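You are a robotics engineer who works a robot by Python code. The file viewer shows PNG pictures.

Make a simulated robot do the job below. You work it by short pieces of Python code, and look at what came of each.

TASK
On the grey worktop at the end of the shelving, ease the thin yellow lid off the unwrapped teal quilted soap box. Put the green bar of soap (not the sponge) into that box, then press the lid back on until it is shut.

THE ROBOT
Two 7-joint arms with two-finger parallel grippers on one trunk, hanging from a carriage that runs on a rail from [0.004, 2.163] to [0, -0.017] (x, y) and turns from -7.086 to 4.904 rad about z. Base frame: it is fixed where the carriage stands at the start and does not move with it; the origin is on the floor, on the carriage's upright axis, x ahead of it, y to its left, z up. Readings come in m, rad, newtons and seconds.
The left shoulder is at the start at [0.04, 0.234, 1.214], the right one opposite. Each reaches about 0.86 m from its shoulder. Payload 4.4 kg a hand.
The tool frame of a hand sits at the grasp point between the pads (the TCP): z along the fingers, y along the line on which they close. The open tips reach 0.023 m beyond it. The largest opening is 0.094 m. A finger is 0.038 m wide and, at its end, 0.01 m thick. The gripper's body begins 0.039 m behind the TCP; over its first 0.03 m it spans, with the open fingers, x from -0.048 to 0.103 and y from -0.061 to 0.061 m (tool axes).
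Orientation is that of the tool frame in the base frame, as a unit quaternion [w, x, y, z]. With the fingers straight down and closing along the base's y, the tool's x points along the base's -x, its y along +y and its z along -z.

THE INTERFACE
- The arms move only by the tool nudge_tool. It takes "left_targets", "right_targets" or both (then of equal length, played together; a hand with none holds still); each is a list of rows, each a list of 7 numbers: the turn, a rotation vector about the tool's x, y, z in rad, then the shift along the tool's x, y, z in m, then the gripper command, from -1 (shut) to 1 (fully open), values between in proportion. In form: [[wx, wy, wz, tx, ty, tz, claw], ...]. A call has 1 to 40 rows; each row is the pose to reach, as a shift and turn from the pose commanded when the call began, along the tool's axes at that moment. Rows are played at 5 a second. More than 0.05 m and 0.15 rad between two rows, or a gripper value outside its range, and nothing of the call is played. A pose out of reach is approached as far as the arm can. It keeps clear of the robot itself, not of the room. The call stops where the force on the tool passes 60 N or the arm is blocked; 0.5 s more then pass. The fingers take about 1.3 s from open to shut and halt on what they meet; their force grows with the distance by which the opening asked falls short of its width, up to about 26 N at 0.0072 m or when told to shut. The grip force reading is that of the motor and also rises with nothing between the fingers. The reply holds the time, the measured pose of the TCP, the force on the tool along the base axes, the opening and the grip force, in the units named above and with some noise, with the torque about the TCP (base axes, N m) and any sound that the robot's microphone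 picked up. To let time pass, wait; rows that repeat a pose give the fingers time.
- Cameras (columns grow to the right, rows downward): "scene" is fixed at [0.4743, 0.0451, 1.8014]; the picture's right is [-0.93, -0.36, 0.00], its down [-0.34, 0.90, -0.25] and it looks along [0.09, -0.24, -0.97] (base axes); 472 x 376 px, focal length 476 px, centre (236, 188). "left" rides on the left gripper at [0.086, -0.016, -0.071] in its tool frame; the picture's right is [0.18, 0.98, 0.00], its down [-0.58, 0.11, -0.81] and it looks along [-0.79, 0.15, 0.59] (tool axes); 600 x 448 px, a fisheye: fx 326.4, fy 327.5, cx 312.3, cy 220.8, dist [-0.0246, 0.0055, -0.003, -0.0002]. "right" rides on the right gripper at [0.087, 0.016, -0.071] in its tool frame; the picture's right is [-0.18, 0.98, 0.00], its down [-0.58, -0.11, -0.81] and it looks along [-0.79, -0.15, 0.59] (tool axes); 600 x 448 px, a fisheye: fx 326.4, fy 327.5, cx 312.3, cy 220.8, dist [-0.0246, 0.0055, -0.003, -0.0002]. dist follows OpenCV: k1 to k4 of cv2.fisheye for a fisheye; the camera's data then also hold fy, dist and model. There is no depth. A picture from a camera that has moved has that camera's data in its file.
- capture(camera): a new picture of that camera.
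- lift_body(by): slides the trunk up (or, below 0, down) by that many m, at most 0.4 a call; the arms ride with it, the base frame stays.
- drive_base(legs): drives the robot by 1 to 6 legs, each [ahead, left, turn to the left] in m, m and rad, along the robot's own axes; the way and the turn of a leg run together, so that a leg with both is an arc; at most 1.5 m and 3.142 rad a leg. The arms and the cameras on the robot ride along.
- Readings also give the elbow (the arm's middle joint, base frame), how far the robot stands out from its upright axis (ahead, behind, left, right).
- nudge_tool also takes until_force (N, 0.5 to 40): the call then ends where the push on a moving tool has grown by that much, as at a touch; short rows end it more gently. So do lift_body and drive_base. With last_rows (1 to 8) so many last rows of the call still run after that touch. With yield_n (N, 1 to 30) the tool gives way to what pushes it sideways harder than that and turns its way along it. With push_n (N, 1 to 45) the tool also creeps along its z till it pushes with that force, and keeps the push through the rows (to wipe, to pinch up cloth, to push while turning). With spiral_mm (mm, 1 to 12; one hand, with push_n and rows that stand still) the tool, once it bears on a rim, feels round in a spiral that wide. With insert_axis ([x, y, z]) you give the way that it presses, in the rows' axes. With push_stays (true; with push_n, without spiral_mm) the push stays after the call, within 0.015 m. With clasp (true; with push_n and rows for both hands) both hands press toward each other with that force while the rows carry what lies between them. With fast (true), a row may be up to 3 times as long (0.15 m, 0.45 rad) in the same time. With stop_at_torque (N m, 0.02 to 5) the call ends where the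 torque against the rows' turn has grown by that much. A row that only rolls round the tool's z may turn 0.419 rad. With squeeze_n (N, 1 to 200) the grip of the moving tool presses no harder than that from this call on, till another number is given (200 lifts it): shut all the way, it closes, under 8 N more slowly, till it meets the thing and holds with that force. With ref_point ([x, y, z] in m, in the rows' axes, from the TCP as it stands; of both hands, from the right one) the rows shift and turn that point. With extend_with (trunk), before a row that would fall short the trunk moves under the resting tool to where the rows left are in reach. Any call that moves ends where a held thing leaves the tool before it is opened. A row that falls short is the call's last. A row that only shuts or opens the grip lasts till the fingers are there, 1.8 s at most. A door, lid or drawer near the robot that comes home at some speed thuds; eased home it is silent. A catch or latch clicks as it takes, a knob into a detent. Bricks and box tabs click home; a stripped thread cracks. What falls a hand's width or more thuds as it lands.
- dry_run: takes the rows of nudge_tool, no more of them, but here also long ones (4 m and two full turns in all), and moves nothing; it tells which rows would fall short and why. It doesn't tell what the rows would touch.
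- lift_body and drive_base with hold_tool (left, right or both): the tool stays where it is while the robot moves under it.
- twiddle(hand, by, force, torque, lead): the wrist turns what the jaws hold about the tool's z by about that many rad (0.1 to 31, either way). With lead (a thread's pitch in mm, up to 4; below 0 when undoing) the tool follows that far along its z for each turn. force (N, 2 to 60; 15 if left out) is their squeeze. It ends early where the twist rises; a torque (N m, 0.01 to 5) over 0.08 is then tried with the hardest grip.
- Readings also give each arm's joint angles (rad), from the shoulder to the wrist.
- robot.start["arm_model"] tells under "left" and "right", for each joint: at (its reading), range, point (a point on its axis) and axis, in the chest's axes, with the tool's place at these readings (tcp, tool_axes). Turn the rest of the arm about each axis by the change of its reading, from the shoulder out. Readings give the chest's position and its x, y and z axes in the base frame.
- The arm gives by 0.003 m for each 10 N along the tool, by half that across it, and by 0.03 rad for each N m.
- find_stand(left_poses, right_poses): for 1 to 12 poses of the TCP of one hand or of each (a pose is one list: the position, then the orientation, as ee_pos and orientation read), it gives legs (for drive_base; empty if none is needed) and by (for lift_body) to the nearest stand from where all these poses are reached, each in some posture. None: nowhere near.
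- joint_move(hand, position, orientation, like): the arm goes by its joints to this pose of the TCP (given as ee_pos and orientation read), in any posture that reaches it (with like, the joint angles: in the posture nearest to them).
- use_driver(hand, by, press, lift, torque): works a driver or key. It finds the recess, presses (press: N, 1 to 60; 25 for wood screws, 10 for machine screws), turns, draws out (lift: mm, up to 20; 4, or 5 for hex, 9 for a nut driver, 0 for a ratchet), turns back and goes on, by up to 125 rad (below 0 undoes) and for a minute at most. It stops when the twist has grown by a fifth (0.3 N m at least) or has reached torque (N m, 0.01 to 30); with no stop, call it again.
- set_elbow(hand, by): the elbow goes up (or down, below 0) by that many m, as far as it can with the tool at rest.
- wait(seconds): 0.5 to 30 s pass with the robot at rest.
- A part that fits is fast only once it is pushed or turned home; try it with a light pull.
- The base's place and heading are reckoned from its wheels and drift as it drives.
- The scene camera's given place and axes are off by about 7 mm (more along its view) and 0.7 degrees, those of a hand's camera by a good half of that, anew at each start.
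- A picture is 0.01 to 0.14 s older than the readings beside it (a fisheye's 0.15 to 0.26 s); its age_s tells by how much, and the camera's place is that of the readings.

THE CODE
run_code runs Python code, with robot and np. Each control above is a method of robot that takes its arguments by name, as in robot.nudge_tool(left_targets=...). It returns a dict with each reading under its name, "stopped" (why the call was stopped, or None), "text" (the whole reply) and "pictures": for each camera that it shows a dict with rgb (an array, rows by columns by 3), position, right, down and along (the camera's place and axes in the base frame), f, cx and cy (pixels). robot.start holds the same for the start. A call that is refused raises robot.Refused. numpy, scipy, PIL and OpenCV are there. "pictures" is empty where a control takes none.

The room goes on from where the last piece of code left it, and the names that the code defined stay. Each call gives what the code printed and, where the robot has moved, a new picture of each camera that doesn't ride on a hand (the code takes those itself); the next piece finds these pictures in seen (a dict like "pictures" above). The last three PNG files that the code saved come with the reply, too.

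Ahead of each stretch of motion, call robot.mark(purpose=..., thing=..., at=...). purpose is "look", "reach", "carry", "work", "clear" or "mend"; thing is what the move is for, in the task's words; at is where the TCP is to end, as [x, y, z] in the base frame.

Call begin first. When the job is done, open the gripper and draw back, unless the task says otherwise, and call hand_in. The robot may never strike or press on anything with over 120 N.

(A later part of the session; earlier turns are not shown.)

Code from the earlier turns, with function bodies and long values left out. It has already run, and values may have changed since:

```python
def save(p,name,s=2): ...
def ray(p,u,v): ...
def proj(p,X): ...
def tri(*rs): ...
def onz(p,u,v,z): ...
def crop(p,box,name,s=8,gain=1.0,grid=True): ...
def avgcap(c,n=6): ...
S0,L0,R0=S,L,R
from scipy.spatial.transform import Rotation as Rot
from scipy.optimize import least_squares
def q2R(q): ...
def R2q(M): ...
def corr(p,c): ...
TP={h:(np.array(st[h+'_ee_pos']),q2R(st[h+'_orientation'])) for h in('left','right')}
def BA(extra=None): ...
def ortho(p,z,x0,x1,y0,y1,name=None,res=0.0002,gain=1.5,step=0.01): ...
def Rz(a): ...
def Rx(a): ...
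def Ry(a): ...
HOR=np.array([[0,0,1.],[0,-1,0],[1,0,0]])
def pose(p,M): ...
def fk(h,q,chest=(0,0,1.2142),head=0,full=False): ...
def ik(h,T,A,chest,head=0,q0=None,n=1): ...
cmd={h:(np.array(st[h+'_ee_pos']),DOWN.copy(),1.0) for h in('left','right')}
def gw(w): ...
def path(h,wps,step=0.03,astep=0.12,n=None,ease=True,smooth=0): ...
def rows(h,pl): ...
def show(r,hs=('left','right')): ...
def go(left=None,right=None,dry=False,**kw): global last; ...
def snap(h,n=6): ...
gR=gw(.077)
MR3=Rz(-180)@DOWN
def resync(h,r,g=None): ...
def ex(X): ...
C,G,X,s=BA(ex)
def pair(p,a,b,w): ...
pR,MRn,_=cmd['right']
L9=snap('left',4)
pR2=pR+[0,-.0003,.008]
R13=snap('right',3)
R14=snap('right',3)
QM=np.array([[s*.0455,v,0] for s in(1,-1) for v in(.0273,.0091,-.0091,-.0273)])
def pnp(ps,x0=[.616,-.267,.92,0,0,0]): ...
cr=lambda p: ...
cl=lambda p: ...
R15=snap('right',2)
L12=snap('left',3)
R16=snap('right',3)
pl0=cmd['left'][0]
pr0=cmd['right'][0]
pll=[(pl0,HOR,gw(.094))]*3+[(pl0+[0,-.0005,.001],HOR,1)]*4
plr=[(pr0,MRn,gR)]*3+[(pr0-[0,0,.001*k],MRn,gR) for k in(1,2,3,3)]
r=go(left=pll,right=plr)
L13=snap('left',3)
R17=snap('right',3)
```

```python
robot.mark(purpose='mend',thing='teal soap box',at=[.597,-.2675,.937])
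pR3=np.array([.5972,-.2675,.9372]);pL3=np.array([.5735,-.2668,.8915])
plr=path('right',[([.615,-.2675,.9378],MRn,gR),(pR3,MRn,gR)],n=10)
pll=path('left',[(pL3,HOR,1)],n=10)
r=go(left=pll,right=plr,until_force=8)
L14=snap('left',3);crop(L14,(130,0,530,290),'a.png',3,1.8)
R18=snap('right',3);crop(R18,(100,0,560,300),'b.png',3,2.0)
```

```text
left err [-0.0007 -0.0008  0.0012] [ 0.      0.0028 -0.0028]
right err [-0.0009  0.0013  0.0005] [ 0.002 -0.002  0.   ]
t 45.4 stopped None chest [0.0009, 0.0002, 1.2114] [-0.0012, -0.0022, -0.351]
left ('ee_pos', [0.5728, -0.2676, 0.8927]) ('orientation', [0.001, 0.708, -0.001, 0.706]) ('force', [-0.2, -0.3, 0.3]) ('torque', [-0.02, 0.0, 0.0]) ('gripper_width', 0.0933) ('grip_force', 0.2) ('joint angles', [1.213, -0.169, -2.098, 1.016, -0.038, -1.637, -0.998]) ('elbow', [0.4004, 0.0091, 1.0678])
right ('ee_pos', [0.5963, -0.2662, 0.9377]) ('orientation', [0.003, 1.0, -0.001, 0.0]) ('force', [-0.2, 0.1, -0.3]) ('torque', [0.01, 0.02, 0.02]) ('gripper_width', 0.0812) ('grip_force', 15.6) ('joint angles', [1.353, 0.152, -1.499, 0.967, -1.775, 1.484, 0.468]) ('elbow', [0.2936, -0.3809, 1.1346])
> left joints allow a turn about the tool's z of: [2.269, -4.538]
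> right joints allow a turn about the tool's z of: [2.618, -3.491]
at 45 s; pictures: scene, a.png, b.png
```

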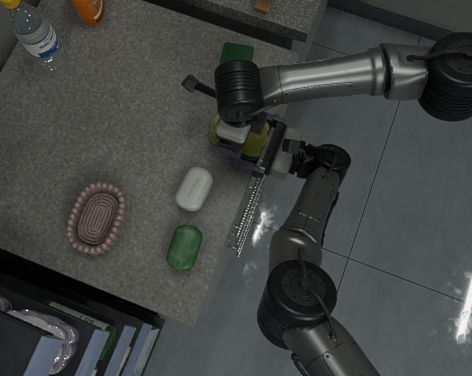

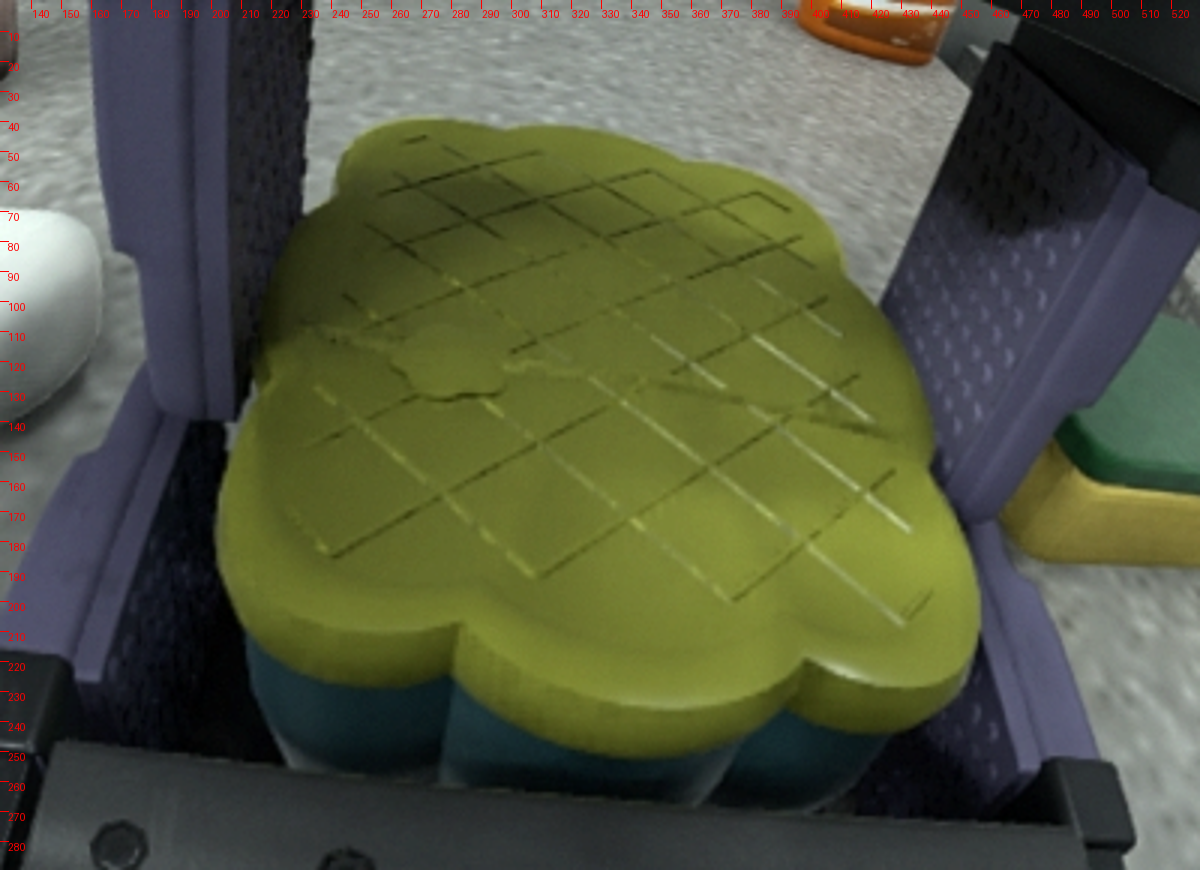

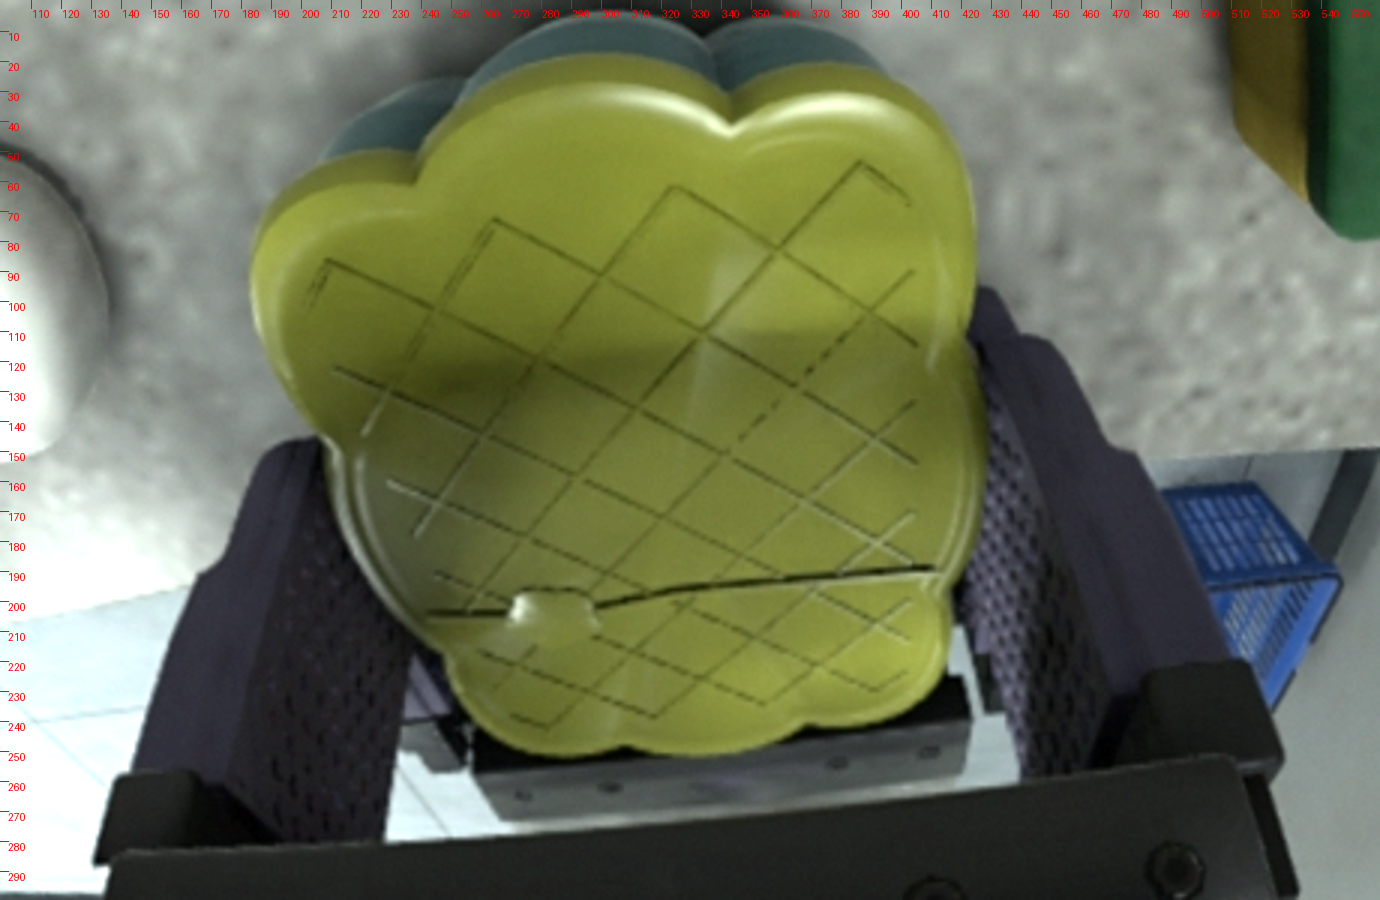

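```python
print(pnp([(cl(L14),QM,[(272,45),(310,50),(348,57),(382,64),(240,185),(309,191.5),(375,199.5),(431,208)])]))
print(pair(cl(L14),(148,247),(489,277),.0845))
pR4=pR3+[-.0028,-.0006,0];gL=gw(.072)
plr=path('right',[(pR4,MRn,gR)],n=2)+[(pR4,MRn,gR)]*5
pll=[(pL3,HOR,1)]*2+[(pL3,HOR,gL)]*5
r=go(left=pll,right=plr)
L15=snap('left',3);crop(L15,(130,0,530,290),'a.png',3,1.8)
R19=snap('right',3)
ref_closed=dict(r)
```

```text
(array([ 0.5967, -0.268 ,  0.9213]), array([0.19  , 0.5843, 0.2211]), np.float64(0.4345253455820297))
(array([ 0.5278, -0.223 ,  0.9251]), array([ 0.5278, -0.3075,  0.9243]), array([ 0.5278, -0.2653,  0.9247]))
left err [-0.0001 -0.0004  0.0002] [ 0.0057 -0.0042 -0.0028]
right err [-0.0021  0.0006 -0.0009] [ 0.004 -0.002  0.   ]
t 47.6 stopped None chest [0.0009, 0.0001, 1.2114] [-0.0012, -0.0022, -0.351]
left ('ee_pos', [0.5734, -0.2672, 0.8917]) ('orientation', [-0.001, 0.706, -0.003, 0.709]) ('force', [0.3, -1.1, 0.8]) ('torque', [0.05, 0.0, -0.01]) ('gripper_width', 0.0802) ('grip_force', 23.4) ('joint angles', [1.211, -0.171, -2.103, 1.009, -0.044, -1.635, -0.998]) ('elbow', [0.399, 0.0085, 1.0698])
right ('ee_pos', [0.5923, -0.2675, 0.9363]) ('orientation', [0.002, 1.0, -0.001, 0.0]) ('force', [0.0, 0.9, -0.9]) ('torque', [0.07, 0.02, -0.01]) ('gripper_width', 0.0812) ('grip_force', 14.8) ('joint angles', [1.351, 0.162, -1.499, 0.984, -1.775, 1.484, 0.475]) ('elbow', [0.2893, -0.386, 1.1321])
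> left joints allow a turn about the tool's z of: [2.269, -4.538]
> right joints allow a turn about the tool's z of: [2.618, -3.491]
at 48 s; pictures: scene, a.png
```

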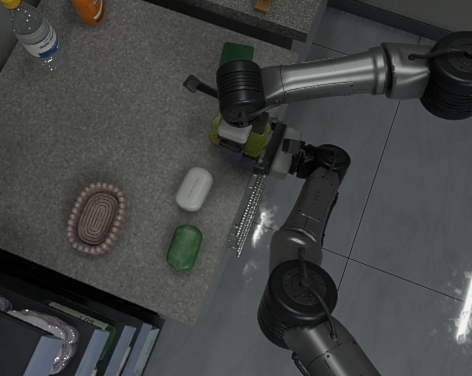

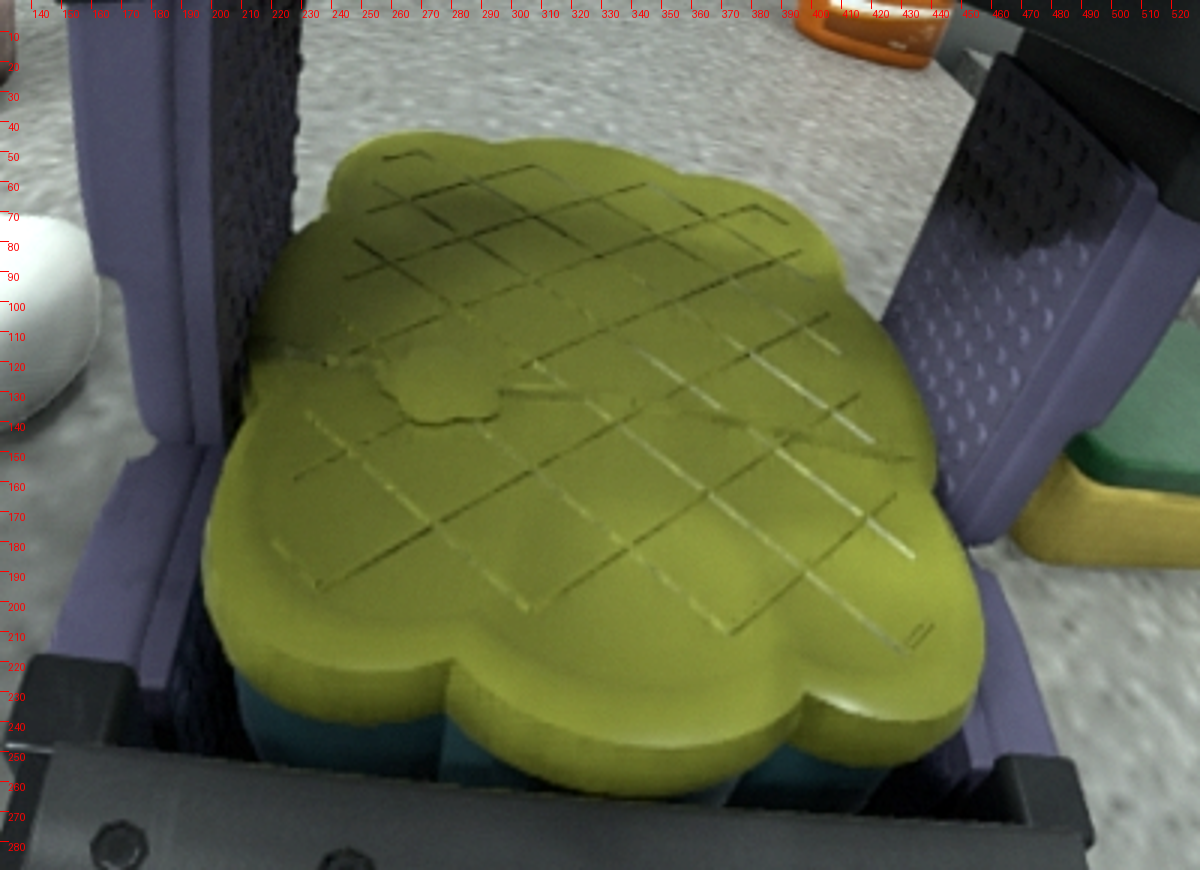

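```python
robot.mark(purpose='work',thing='thin yellow lid',at=[.593,-.2675,.951])
r=go(right=path('right',[(pR4+[0,0,.014],MRn,gR)],n=10,ease=False),until_force=18);show(r,['left'])
L16=snap('left',3);crop(L16,(130,0,530,290),'a.png',3,1.8)
R20=snap('right',3);crop(R20,(100,0,560,300),'b.png',3,2.0)
```

```text
right err [-0.0008 -0.0006 -0.0087] [-0.    -0.006  0.002]
t 50.3 stopped stopped in row 10 (right hand): the force on the tool changed by as much as was asked; the commanded pose now lies on the row's line, as far along as the tool got chest [0.0009, 0.0001, 1.2114] [-0.0012, -0.0022, -0.351]
right ('ee_pos', [0.5936, -0.2687, 0.9425]) ('orientation', [0.004, 1.0, 0.0, 0.002]) ('force', [-0.1, -0.3, -2.2]) ('torque', [0.0, 0.03, 0.01]) ('gripper_width', 0.0812) ('grip_force', 15.2) ('joint angles', [1.361, 0.168, -1.496, 0.997, -1.773, 1.492, 0.482]) ('elbow', [0.2928, -0.3883, 1.1362])
> right joints allow a turn about the tool's z of: [2.618, -3.491]
> stopped in row 10 (right hand): the force on the tool changed by as much as was asked; the commanded pose now lies on the row's line, as far along as the tool got
t 50.3 stopped stopped in row 10 (right hand): the force on the tool changed by as much as was asked; the commanded pose now lies on the row's line, as far along as the tool got chest [0.0009, 0.0001, 1.2114] [-0.0012, -0.0022, -0.351]
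left ('ee_pos', [0.5727, -0.2667, 0.8989]) ('orientation', [0.001, 0.697, -0.002, 0.717]) ('force', [-0.2, 0.0, 1.1]) ('torque', [0.03, -0.02, 0.0]) ('gripper_width', 0.0802) ('grip_force', 22.4) ('joint angles', [1.218, -0.171, -2.105, 1.014, -0.054, -1.649, -0.998]) ('elbow', [0.4039, 0.007, 1.0728])
> right joints allow a turn about the tool's z of: [2.618, -3.491]
> stopped in row 10 (right hand): the force on the tool changed by as much as was asked; the commanded pose now lies on the row's line, as far along as the tool got
at 50 s; pictures: scene, a.png, b.png
```

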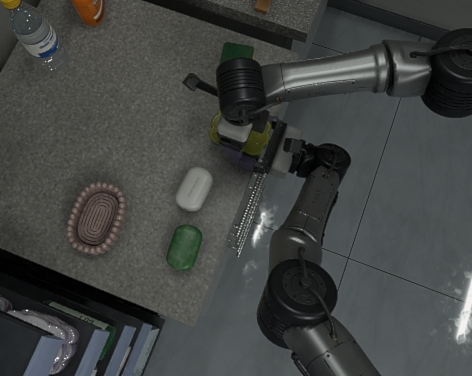

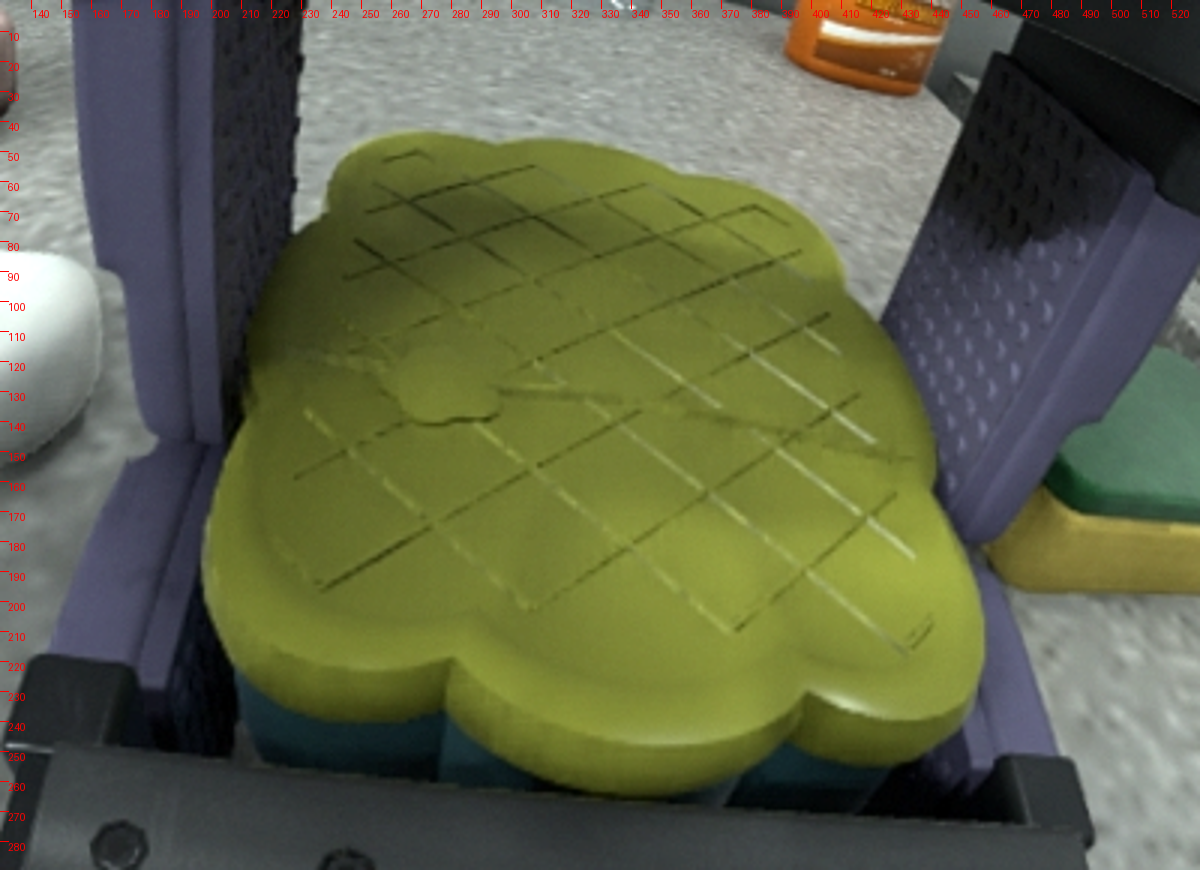

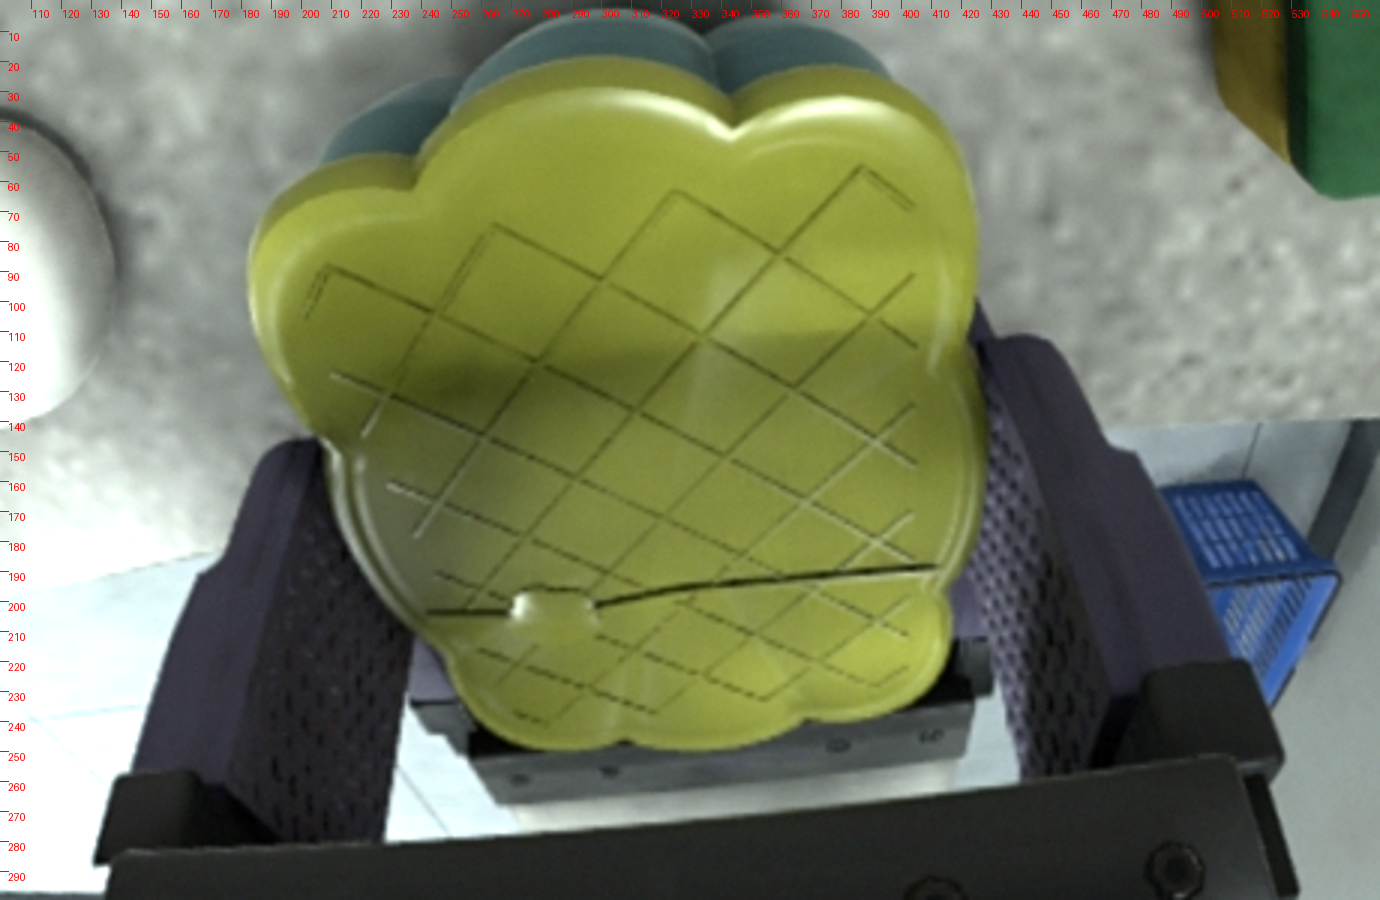

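```python
resync('left',r)
crop(L16,(160,90,260,180),'a.png',11,2.2)
crop(L13,(180,60,260,140),'b.png',12,2.2)
crop(L9,(180,50,260,140),'c.png',12,2.2)
def lidframe(p,far,near):
    t,rv,e=pnp([(p,QM,far+near)]);return t,Rot.from_rotvec(np.radians(rv)).as_matrix(),e
t,Ml,e=lidframe(cl(L16),[(269,50),(308,54.5),(345,61),(381,68)],[(236,196),(306,203),(374,210.5),(431.5,217.5)])
print(t,e)
def inlid(p,uv,ax,val):
    o,d=ray(p,*uv);o=Ml.T@(o-t);d=Ml.T@d;return o+d*(val-o[ax])/d[ax]
print('notch low',inlid(cl(L16),(278.5,237),0,-.0528),inlid(cl(L16),(391,247.5),0,-.0528))
print('notch top',inlid(cl(L16),(281,218),0,-.0528),inlid(cl(L16),(398,230),0,-.0528))
print('rtip',inlid(cl(L16),(203.5,147),0,-.0185),inlid(cl(L16),(203.5,147),1,.0406))
T,M,_=cmd['right'];print('rtip kin',Ml.T@(T+M@[0,0,.023]-t))
T,M,_=cmd['left'];print('ltop kin',Ml.T@(T+M@[0.019,0,.023]-t))
```

```text
[ 0.5957 -0.2682  0.9265] 0.2898628349882325
notch low [-0.0528  0.0154 -0.0058] [-0.0528 -0.0155 -0.0062]
notch top [-0.0528  0.0155  0.0023] [-0.0528 -0.0142  0.0021]
rtip [-0.0185  0.0425 -0.0085] [-0.0252  0.0406 -0.0026]
rtip kin [-0.0021 -0.0007 -0.007 ]
ltop kin [-0.0006  0.0014 -0.008 ]
at 50 s; pictures: a.png, b.png, c.png
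```

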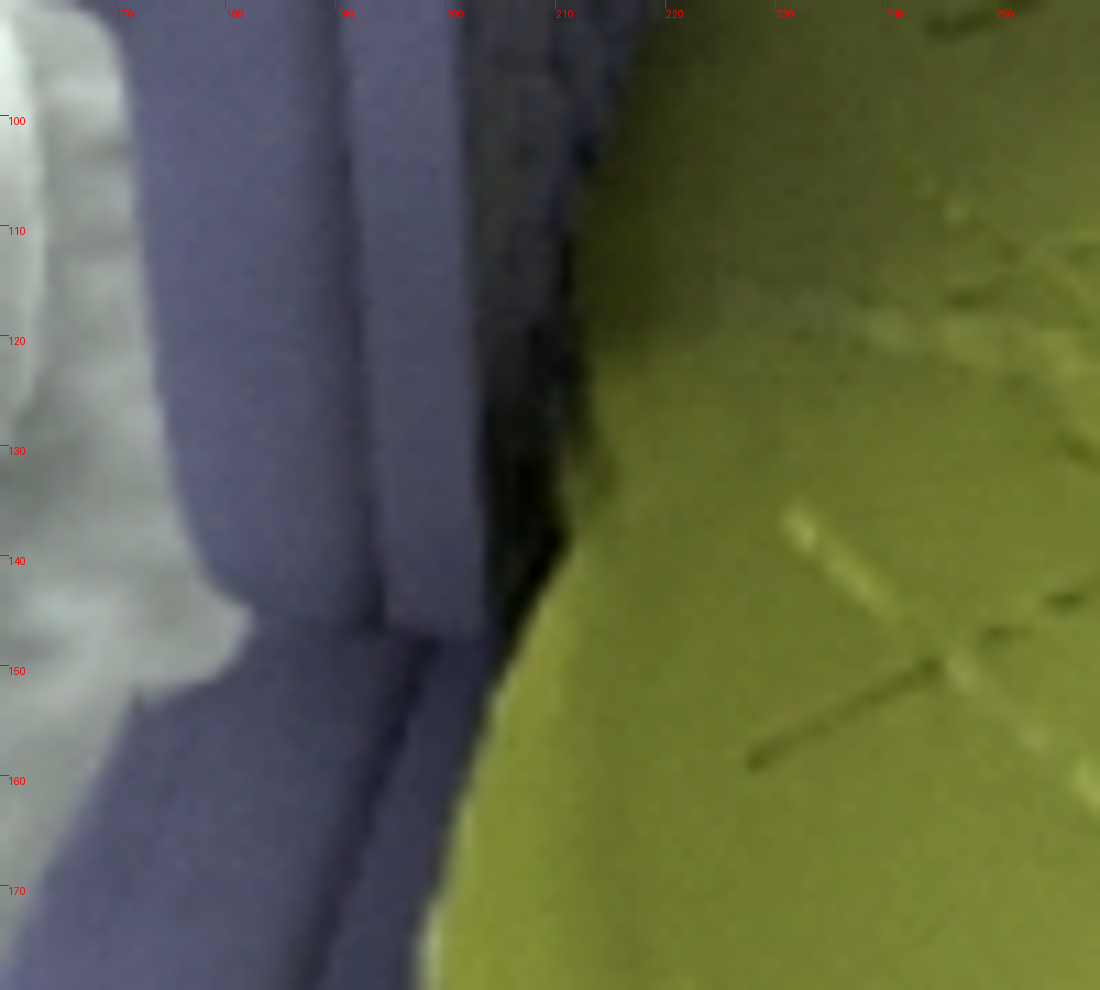

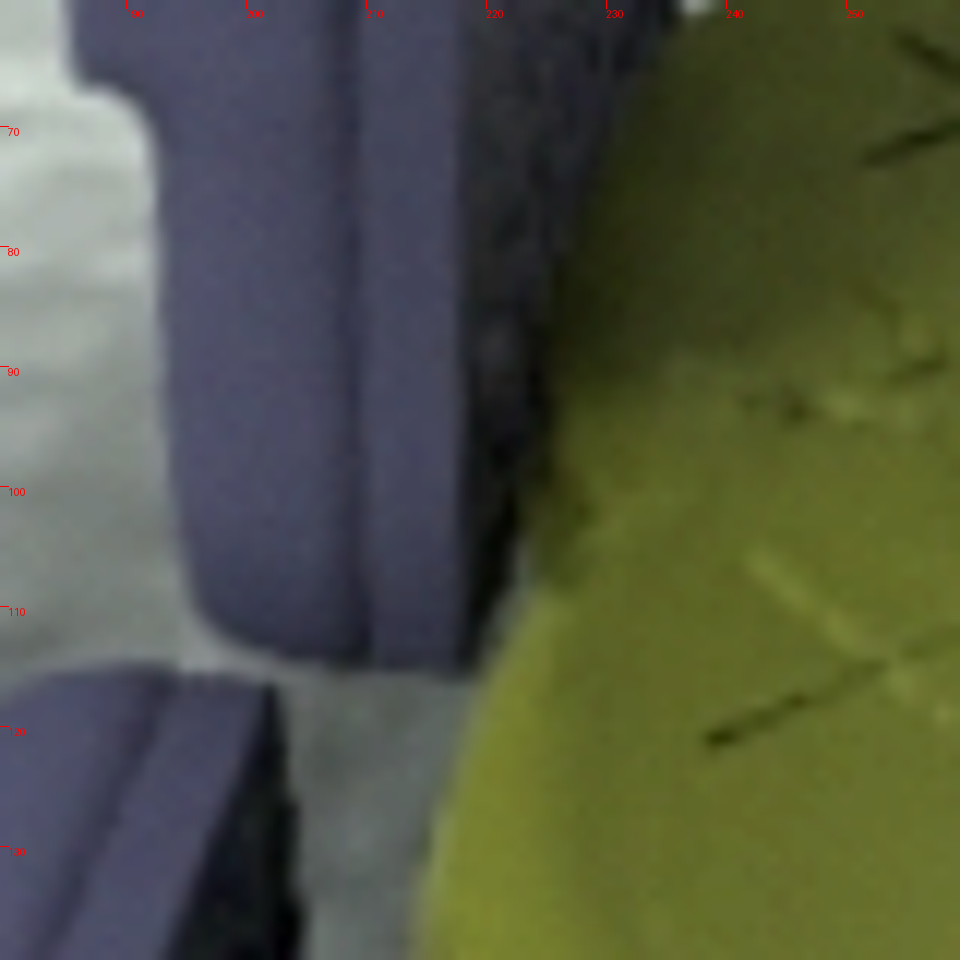

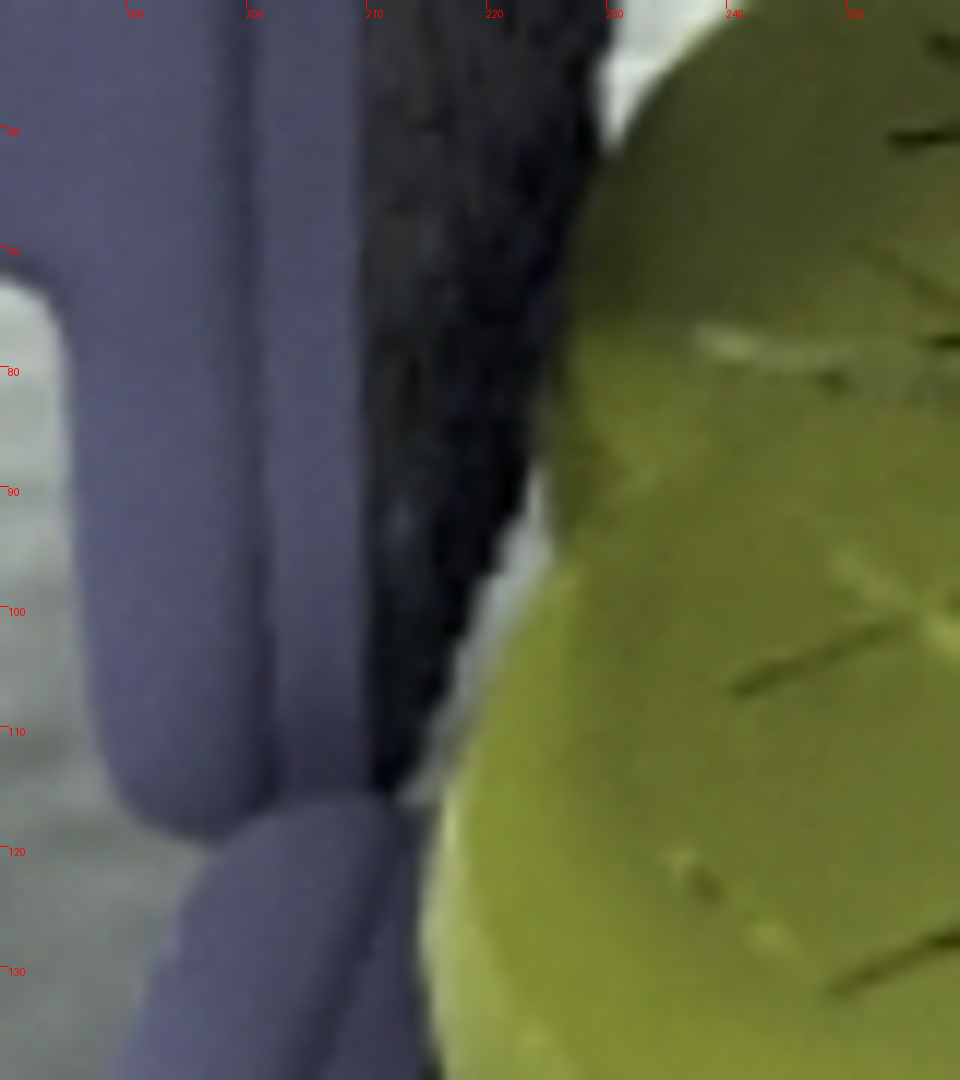

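```python
robot.mark(purpose='mend',thing='thin yellow lid',at=[.594,-.2675,.94])
T,M,_=cmd['right'];Tl,Mlf,_=cmd['left']
pR5=np.array([.5935,-.2678,.9398])
plr=[(T,M,gw(.088))]*3+[(p,m,gw(.088)) for p,m,g in path('right',[(pR5,MRn,0)],n=3)]
pll=[(Tl,Mlf,gL)]*3+path('left',[([.573,-.267,.8925],HOR,gL)],n=3)
r=go(left=pll,right=plr)
# line-based lid tracker
segs=[]
for k in np.arange(-4,5):
    for sg in(1,-1):
        u=np.linspace(-.0445,.0445,120);v=sg*(u-.0455)+.0091+k*.0182
        m=np.abs(v)<.030;segs.append(np.stack([u[m],v[m],0*u[m]],1))
        v=sg*(u+.0455)+.0091+k*.0182
        m=np.abs(v)<.030;segs.append(np.stack([u[m],v[m],0*u[m]],1))
QL=np.unique(np.vstack(segs).round(5),axis=0)
from scipy import ndimage as ni
from scipy.optimize import minimize
def track(p,x0):
    g=p['rgb'][...,1].astype(float);d=np.abs(ni.median_filter(g,7)-g)/(ni.median_filter(g,7)+10);d=np.clip(d,0,.12)
    x=np.array(x0,float)
    for sg in(2.5,1.3,.7):
        D=ni.gaussian_filter(d,sg);sc=np.array([1e-3]*3+[.02]*3)
        def f(y):
            z=x+y*sc;uv=proj(p,QL@Rot.from_rotvec(z[3:]).as_matrix().T+z[:3])
            return -ni.map_coordinates(D,[uv[:,1],uv[:,0]],order=1).mean()*100
        o=minimize(f,np.zeros(6),method='Nelder-Mead',options=dict(initial_simplex=np.vstack([np.zeros(6),np.eye(6)*.7]),maxfev=1500,xatol=.01,fatol=1e-5));x=x+o.x*sc
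    return x,-o.fun
def tcp_of(p,h):
    p0={'left':L0,'right':R0}[h];T0,M0=TP[h]
    B0=np.stack([p0['right'],p0['down'],p0['along']],1);Bn=np.stack([p['right'],p['down'],p['along']],1)
    D=Rot.from_matrix(Bn@B0.T).as_matrix()
    return p['position']+D@(T0-p0['position']),D@M0
def lid_in_hand(p,dz=-.016):
    T,M=tcp_of(p,'right');Mb=M@MR3.T
    x,e=track(cr(p),np.r_[T+Mb@[0,-.0006,dz],Rot.from_matrix(Mb).as_rotvec()])
    print('lid rel TCP',Mb.T@(x[:3]-T),'tilt',np.degrees(Rot.from_matrix(Mb.T@Rot.from_rotvec(x[3:]).as_matrix()).as_rotvec()).round(2),'world',x[:3],np.degrees(x[3:]).round(2),round(e,2));return x
R21=snap('right',3);crop(R21,(100,0,560,300),'b.png',3,2.0)
L17=snap('left',3);crop(L17,(130,0,530,290),'a.png',3,1.8)
lid_in_hand(R13);lid_in_hand(R20);lid_in_hand(R21,-.018)
```

```text
left err [ 0.0004 -0.0007 -0.0011] [0.     0.0014 0.    ]
right err [-0.0006  0.003   0.0005] [-0.002  0.006  0.002]
t 52.1 stopped None chest [0.0009, 0.0003, 1.2114] [-0.0012, -0.0022, -0.351]
left ('ee_pos', [0.5734, -0.2677, 0.8914]) ('orientation', [0.0, 0.708, 0.0, 0.707]) ('force', [-0.5, 0.4, -0.2]) ('torque', [-0.03, 0.01, -0.03]) ('gripper_width', 0.0802) ('grip_force', 22.6) ('joint angles', [1.21, -0.171, -2.096, 1.009, -0.042, -1.634, -1.0]) ('elbow', [0.4021, 0.008, 1.0703])
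right ('ee_pos', [0.5929, -0.2648, 0.9403]) ('orientation', [0.005, 1.0, 0.0, -0.004]) ('force', [0.1, 0.5, -0.6]) ('torque', [-0.03, 0.0, 0.01]) ('gripper_width', 0.088) ('grip_force', 0.2) ('joint angles', [1.36, 0.157, -1.499, 0.979, -1.772, 1.497, 0.476]) ('elbow', [0.2946, -0.3849, 1.1369])
> left joints allow a turn about the tool's z of: [2.269, -4.538]
> right joints allow a turn about the tool's z of: [2.618, -3.491]
lid rel TCP [ 0.0012  0.0006 -0.0152] tilt [0.35 0.29 0.19] world [ 0.6165 -0.2683  0.9209] [-0.07  0.4   0.04] 6.67
lid rel TCP [ 0.0009  0.0007 -0.0154] tilt [ 0.23 -1.12  0.27] world [ 0.5935 -0.2698  0.9279] [-0.22 -1.04  0.16] 6.79
lid rel TCP [ 0.0008 -0.0003 -0.0188] tilt [ 0.52 -0.41  0.35] world [ 0.5936 -0.2693  0.9211] [-0.03  0.1   0.28] 6.62
at 52 s; pictures: scene, b.png, a.png
```

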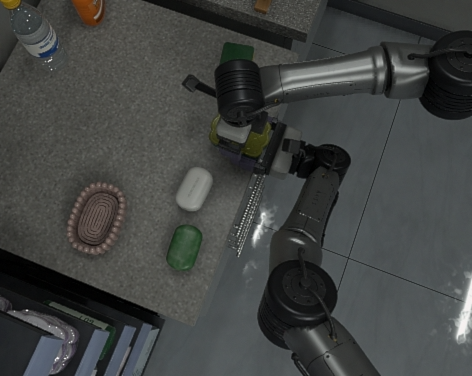

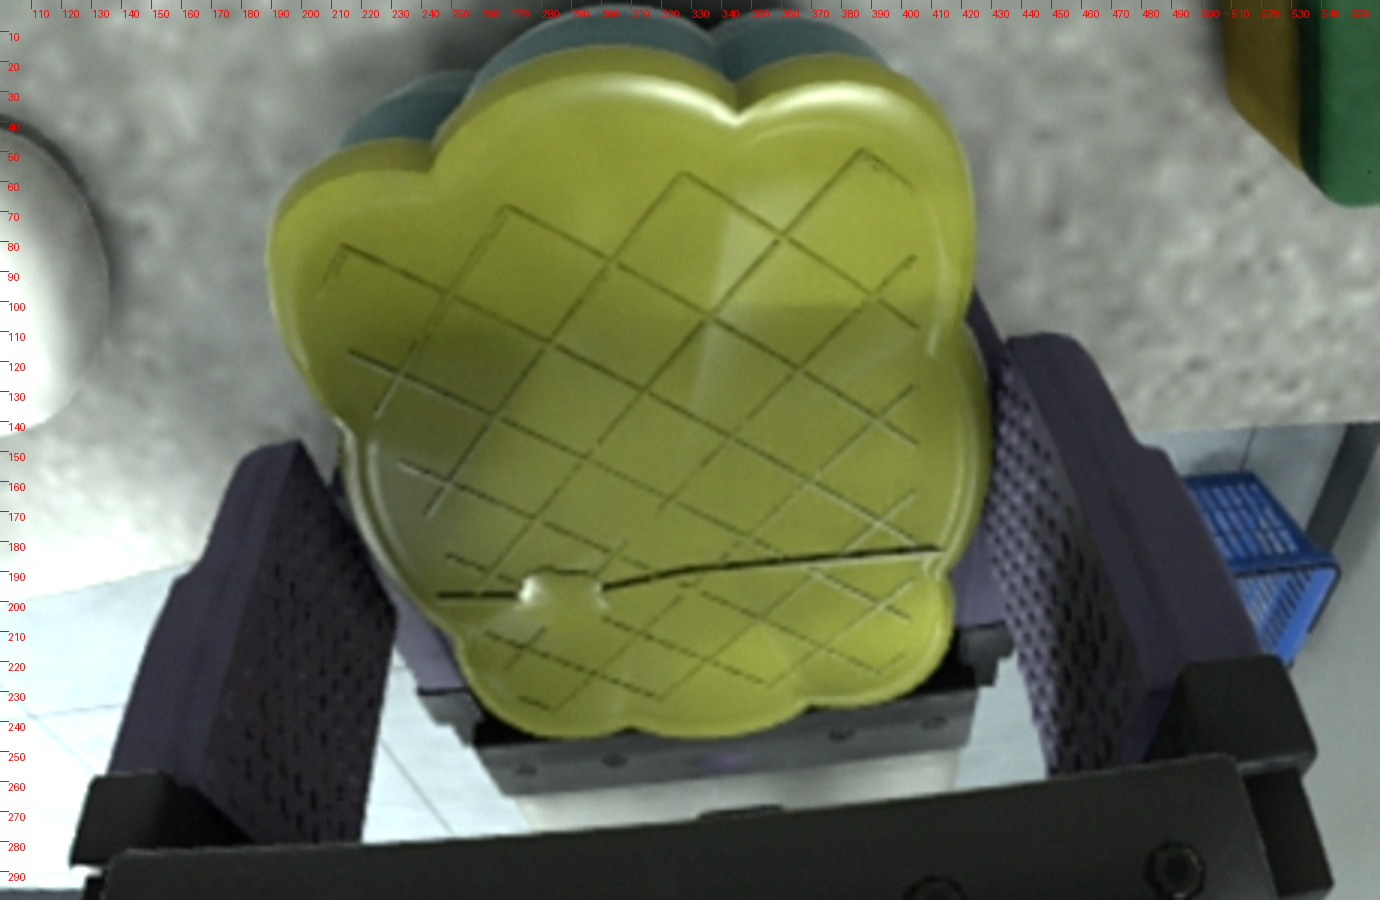

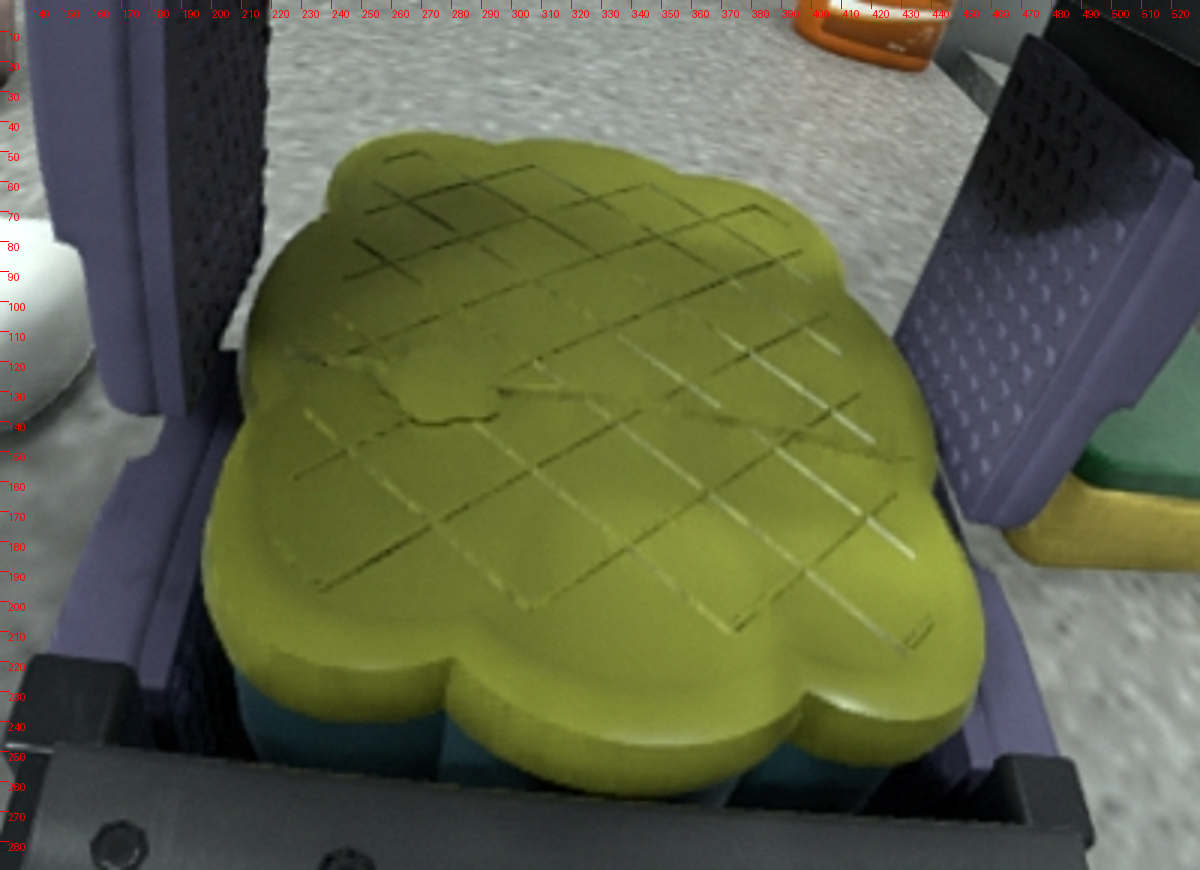

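```python
robot.mark(purpose='work',thing='thin yellow lid',at=[.593,-.2685,.953])
pR6=pR5+[0,-.0008,-.0005]
r=go(right=[(pR6,MRn,gR)]*5);show(r,['left'])
R22=snap('right',2);x22=lid_in_hand(R22,-.018)
L18=snap('left',2)
if r['right_gripper_width']>.0795:
    r=go(right=path('right',[(pR6+[0,0,.014],MRn,gR)],n=10,ease=False),until_force=20);show(r,['left'])
R23=snap('right',3);crop(R23,(100,0,560,300),'b.png',3,2.0);lid_in_hand(R23,-.018)
L19=snap('left',3);crop(L19,(130,0,530,290),'a.png',3,1.8)
```

```text
right err [0.0005 0.0015 0.0006] [-0.004  0.006  0.002]
t 53.7 stopped None chest [0.0009, 0.0001, 1.2114] [-0.0012, -0.0022, -0.351]
right ('ee_pos', [0.594, -0.2671, 0.9399]) ('orientation', [0.006, 1.0, 0.0, -0.004]) ('force', [-0.1, 0.0, 1.0]) ('torque', [-0.02, 0.02, 0.01]) ('gripper_width', 0.0805) ('grip_force', 13.2) ('joint angles', [1.358, 0.157, -1.499, 0.977, -1.772, 1.496, 0.473]) ('elbow', [0.2919, -0.3858, 1.1372])
> right joints allow a turn about the tool's z of: [2.618, -3.491]
t 53.7 stopped None chest [0.0009, 0.0001, 1.2114] [-0.0012, -0.0022, -0.351]
left ('ee_pos', [0.5732, -0.268, 0.8914]) ('orientation', [0.001, 0.708, -0.001, 0.706]) ('force', [-1.0, 0.0, 0.7]) ('torque', [0.03, 0.04, 0.0]) ('gripper_width', 0.0802) ('grip_force', 22.9) ('joint angles', [1.21, -0.171, -2.096, 1.011, -0.042, -1.634, -1.0]) ('elbow', [0.4021, 0.008, 1.0703])
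> right joints allow a turn about the tool's z of: [2.618, -3.491]
lid rel TCP [ 0.0006  0.0007 -0.0191] tilt [ 0.46 -0.11  0.35] world [ 0.5939 -0.2704  0.9206] [-0.06  0.47  0.28] 6.8
right err [0.0002 0.0011 0.0019] [-0.004  0.006  0.002]
t 56.1 stopped None chest [0.0009, 0.0001, 1.2114] [-0.0012, -0.0022, -0.351]
right ('ee_pos', [0.5937, -0.2675, 0.9552]) ('orientation', [0.006, 1.0, 0.0, -0.004]) ('force', [0.0, 1.2, 0.8]) ('torque', [-0.01, 0.01, 0.01]) ('gripper_width', 0.0805) ('grip_force', 12.4) ('joint angles', [1.377, 0.166, -1.492, 0.997, -1.761, 1.518, 0.483]) ('elbow', [0.2938, -0.3905, 1.1453])
> right joints allow a turn about the tool's z of: [2.618, -3.491]
> heard: pop
t 56.1 stopped None chest [0.0009, 0.0001, 1.2114] [-0.0012, -0.0022, -0.351]
left ('ee_pos', [0.5732, -0.268, 0.8915]) ('orientation', [0.001, 0.708, -0.001, 0.706]) ('force', [0.1, 0.4, -0.3]) ('torque', [-0.02, 0.01, -0.03]) ('gripper_width', 0.0802) ('grip_force', 22.8) ('joint angles', [1.21, -0.171, -2.096, 1.011, -0.042, -1.634, -1.0]) ('elbow', [0.4021, 0.008, 1.0703])
> right joints allow a turn about the tool's z of: [2.618, -3.491]
> heard: pop
lid rel TCP [ 0.0006  0.0007 -0.0191] tilt [ 0.47 -0.14  0.32] world [ 0.5931 -0.2689  0.937 ] [-0.12  0.51  0.21] 6.87
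at 56 s; pictures: scene, b.png, a.png
```

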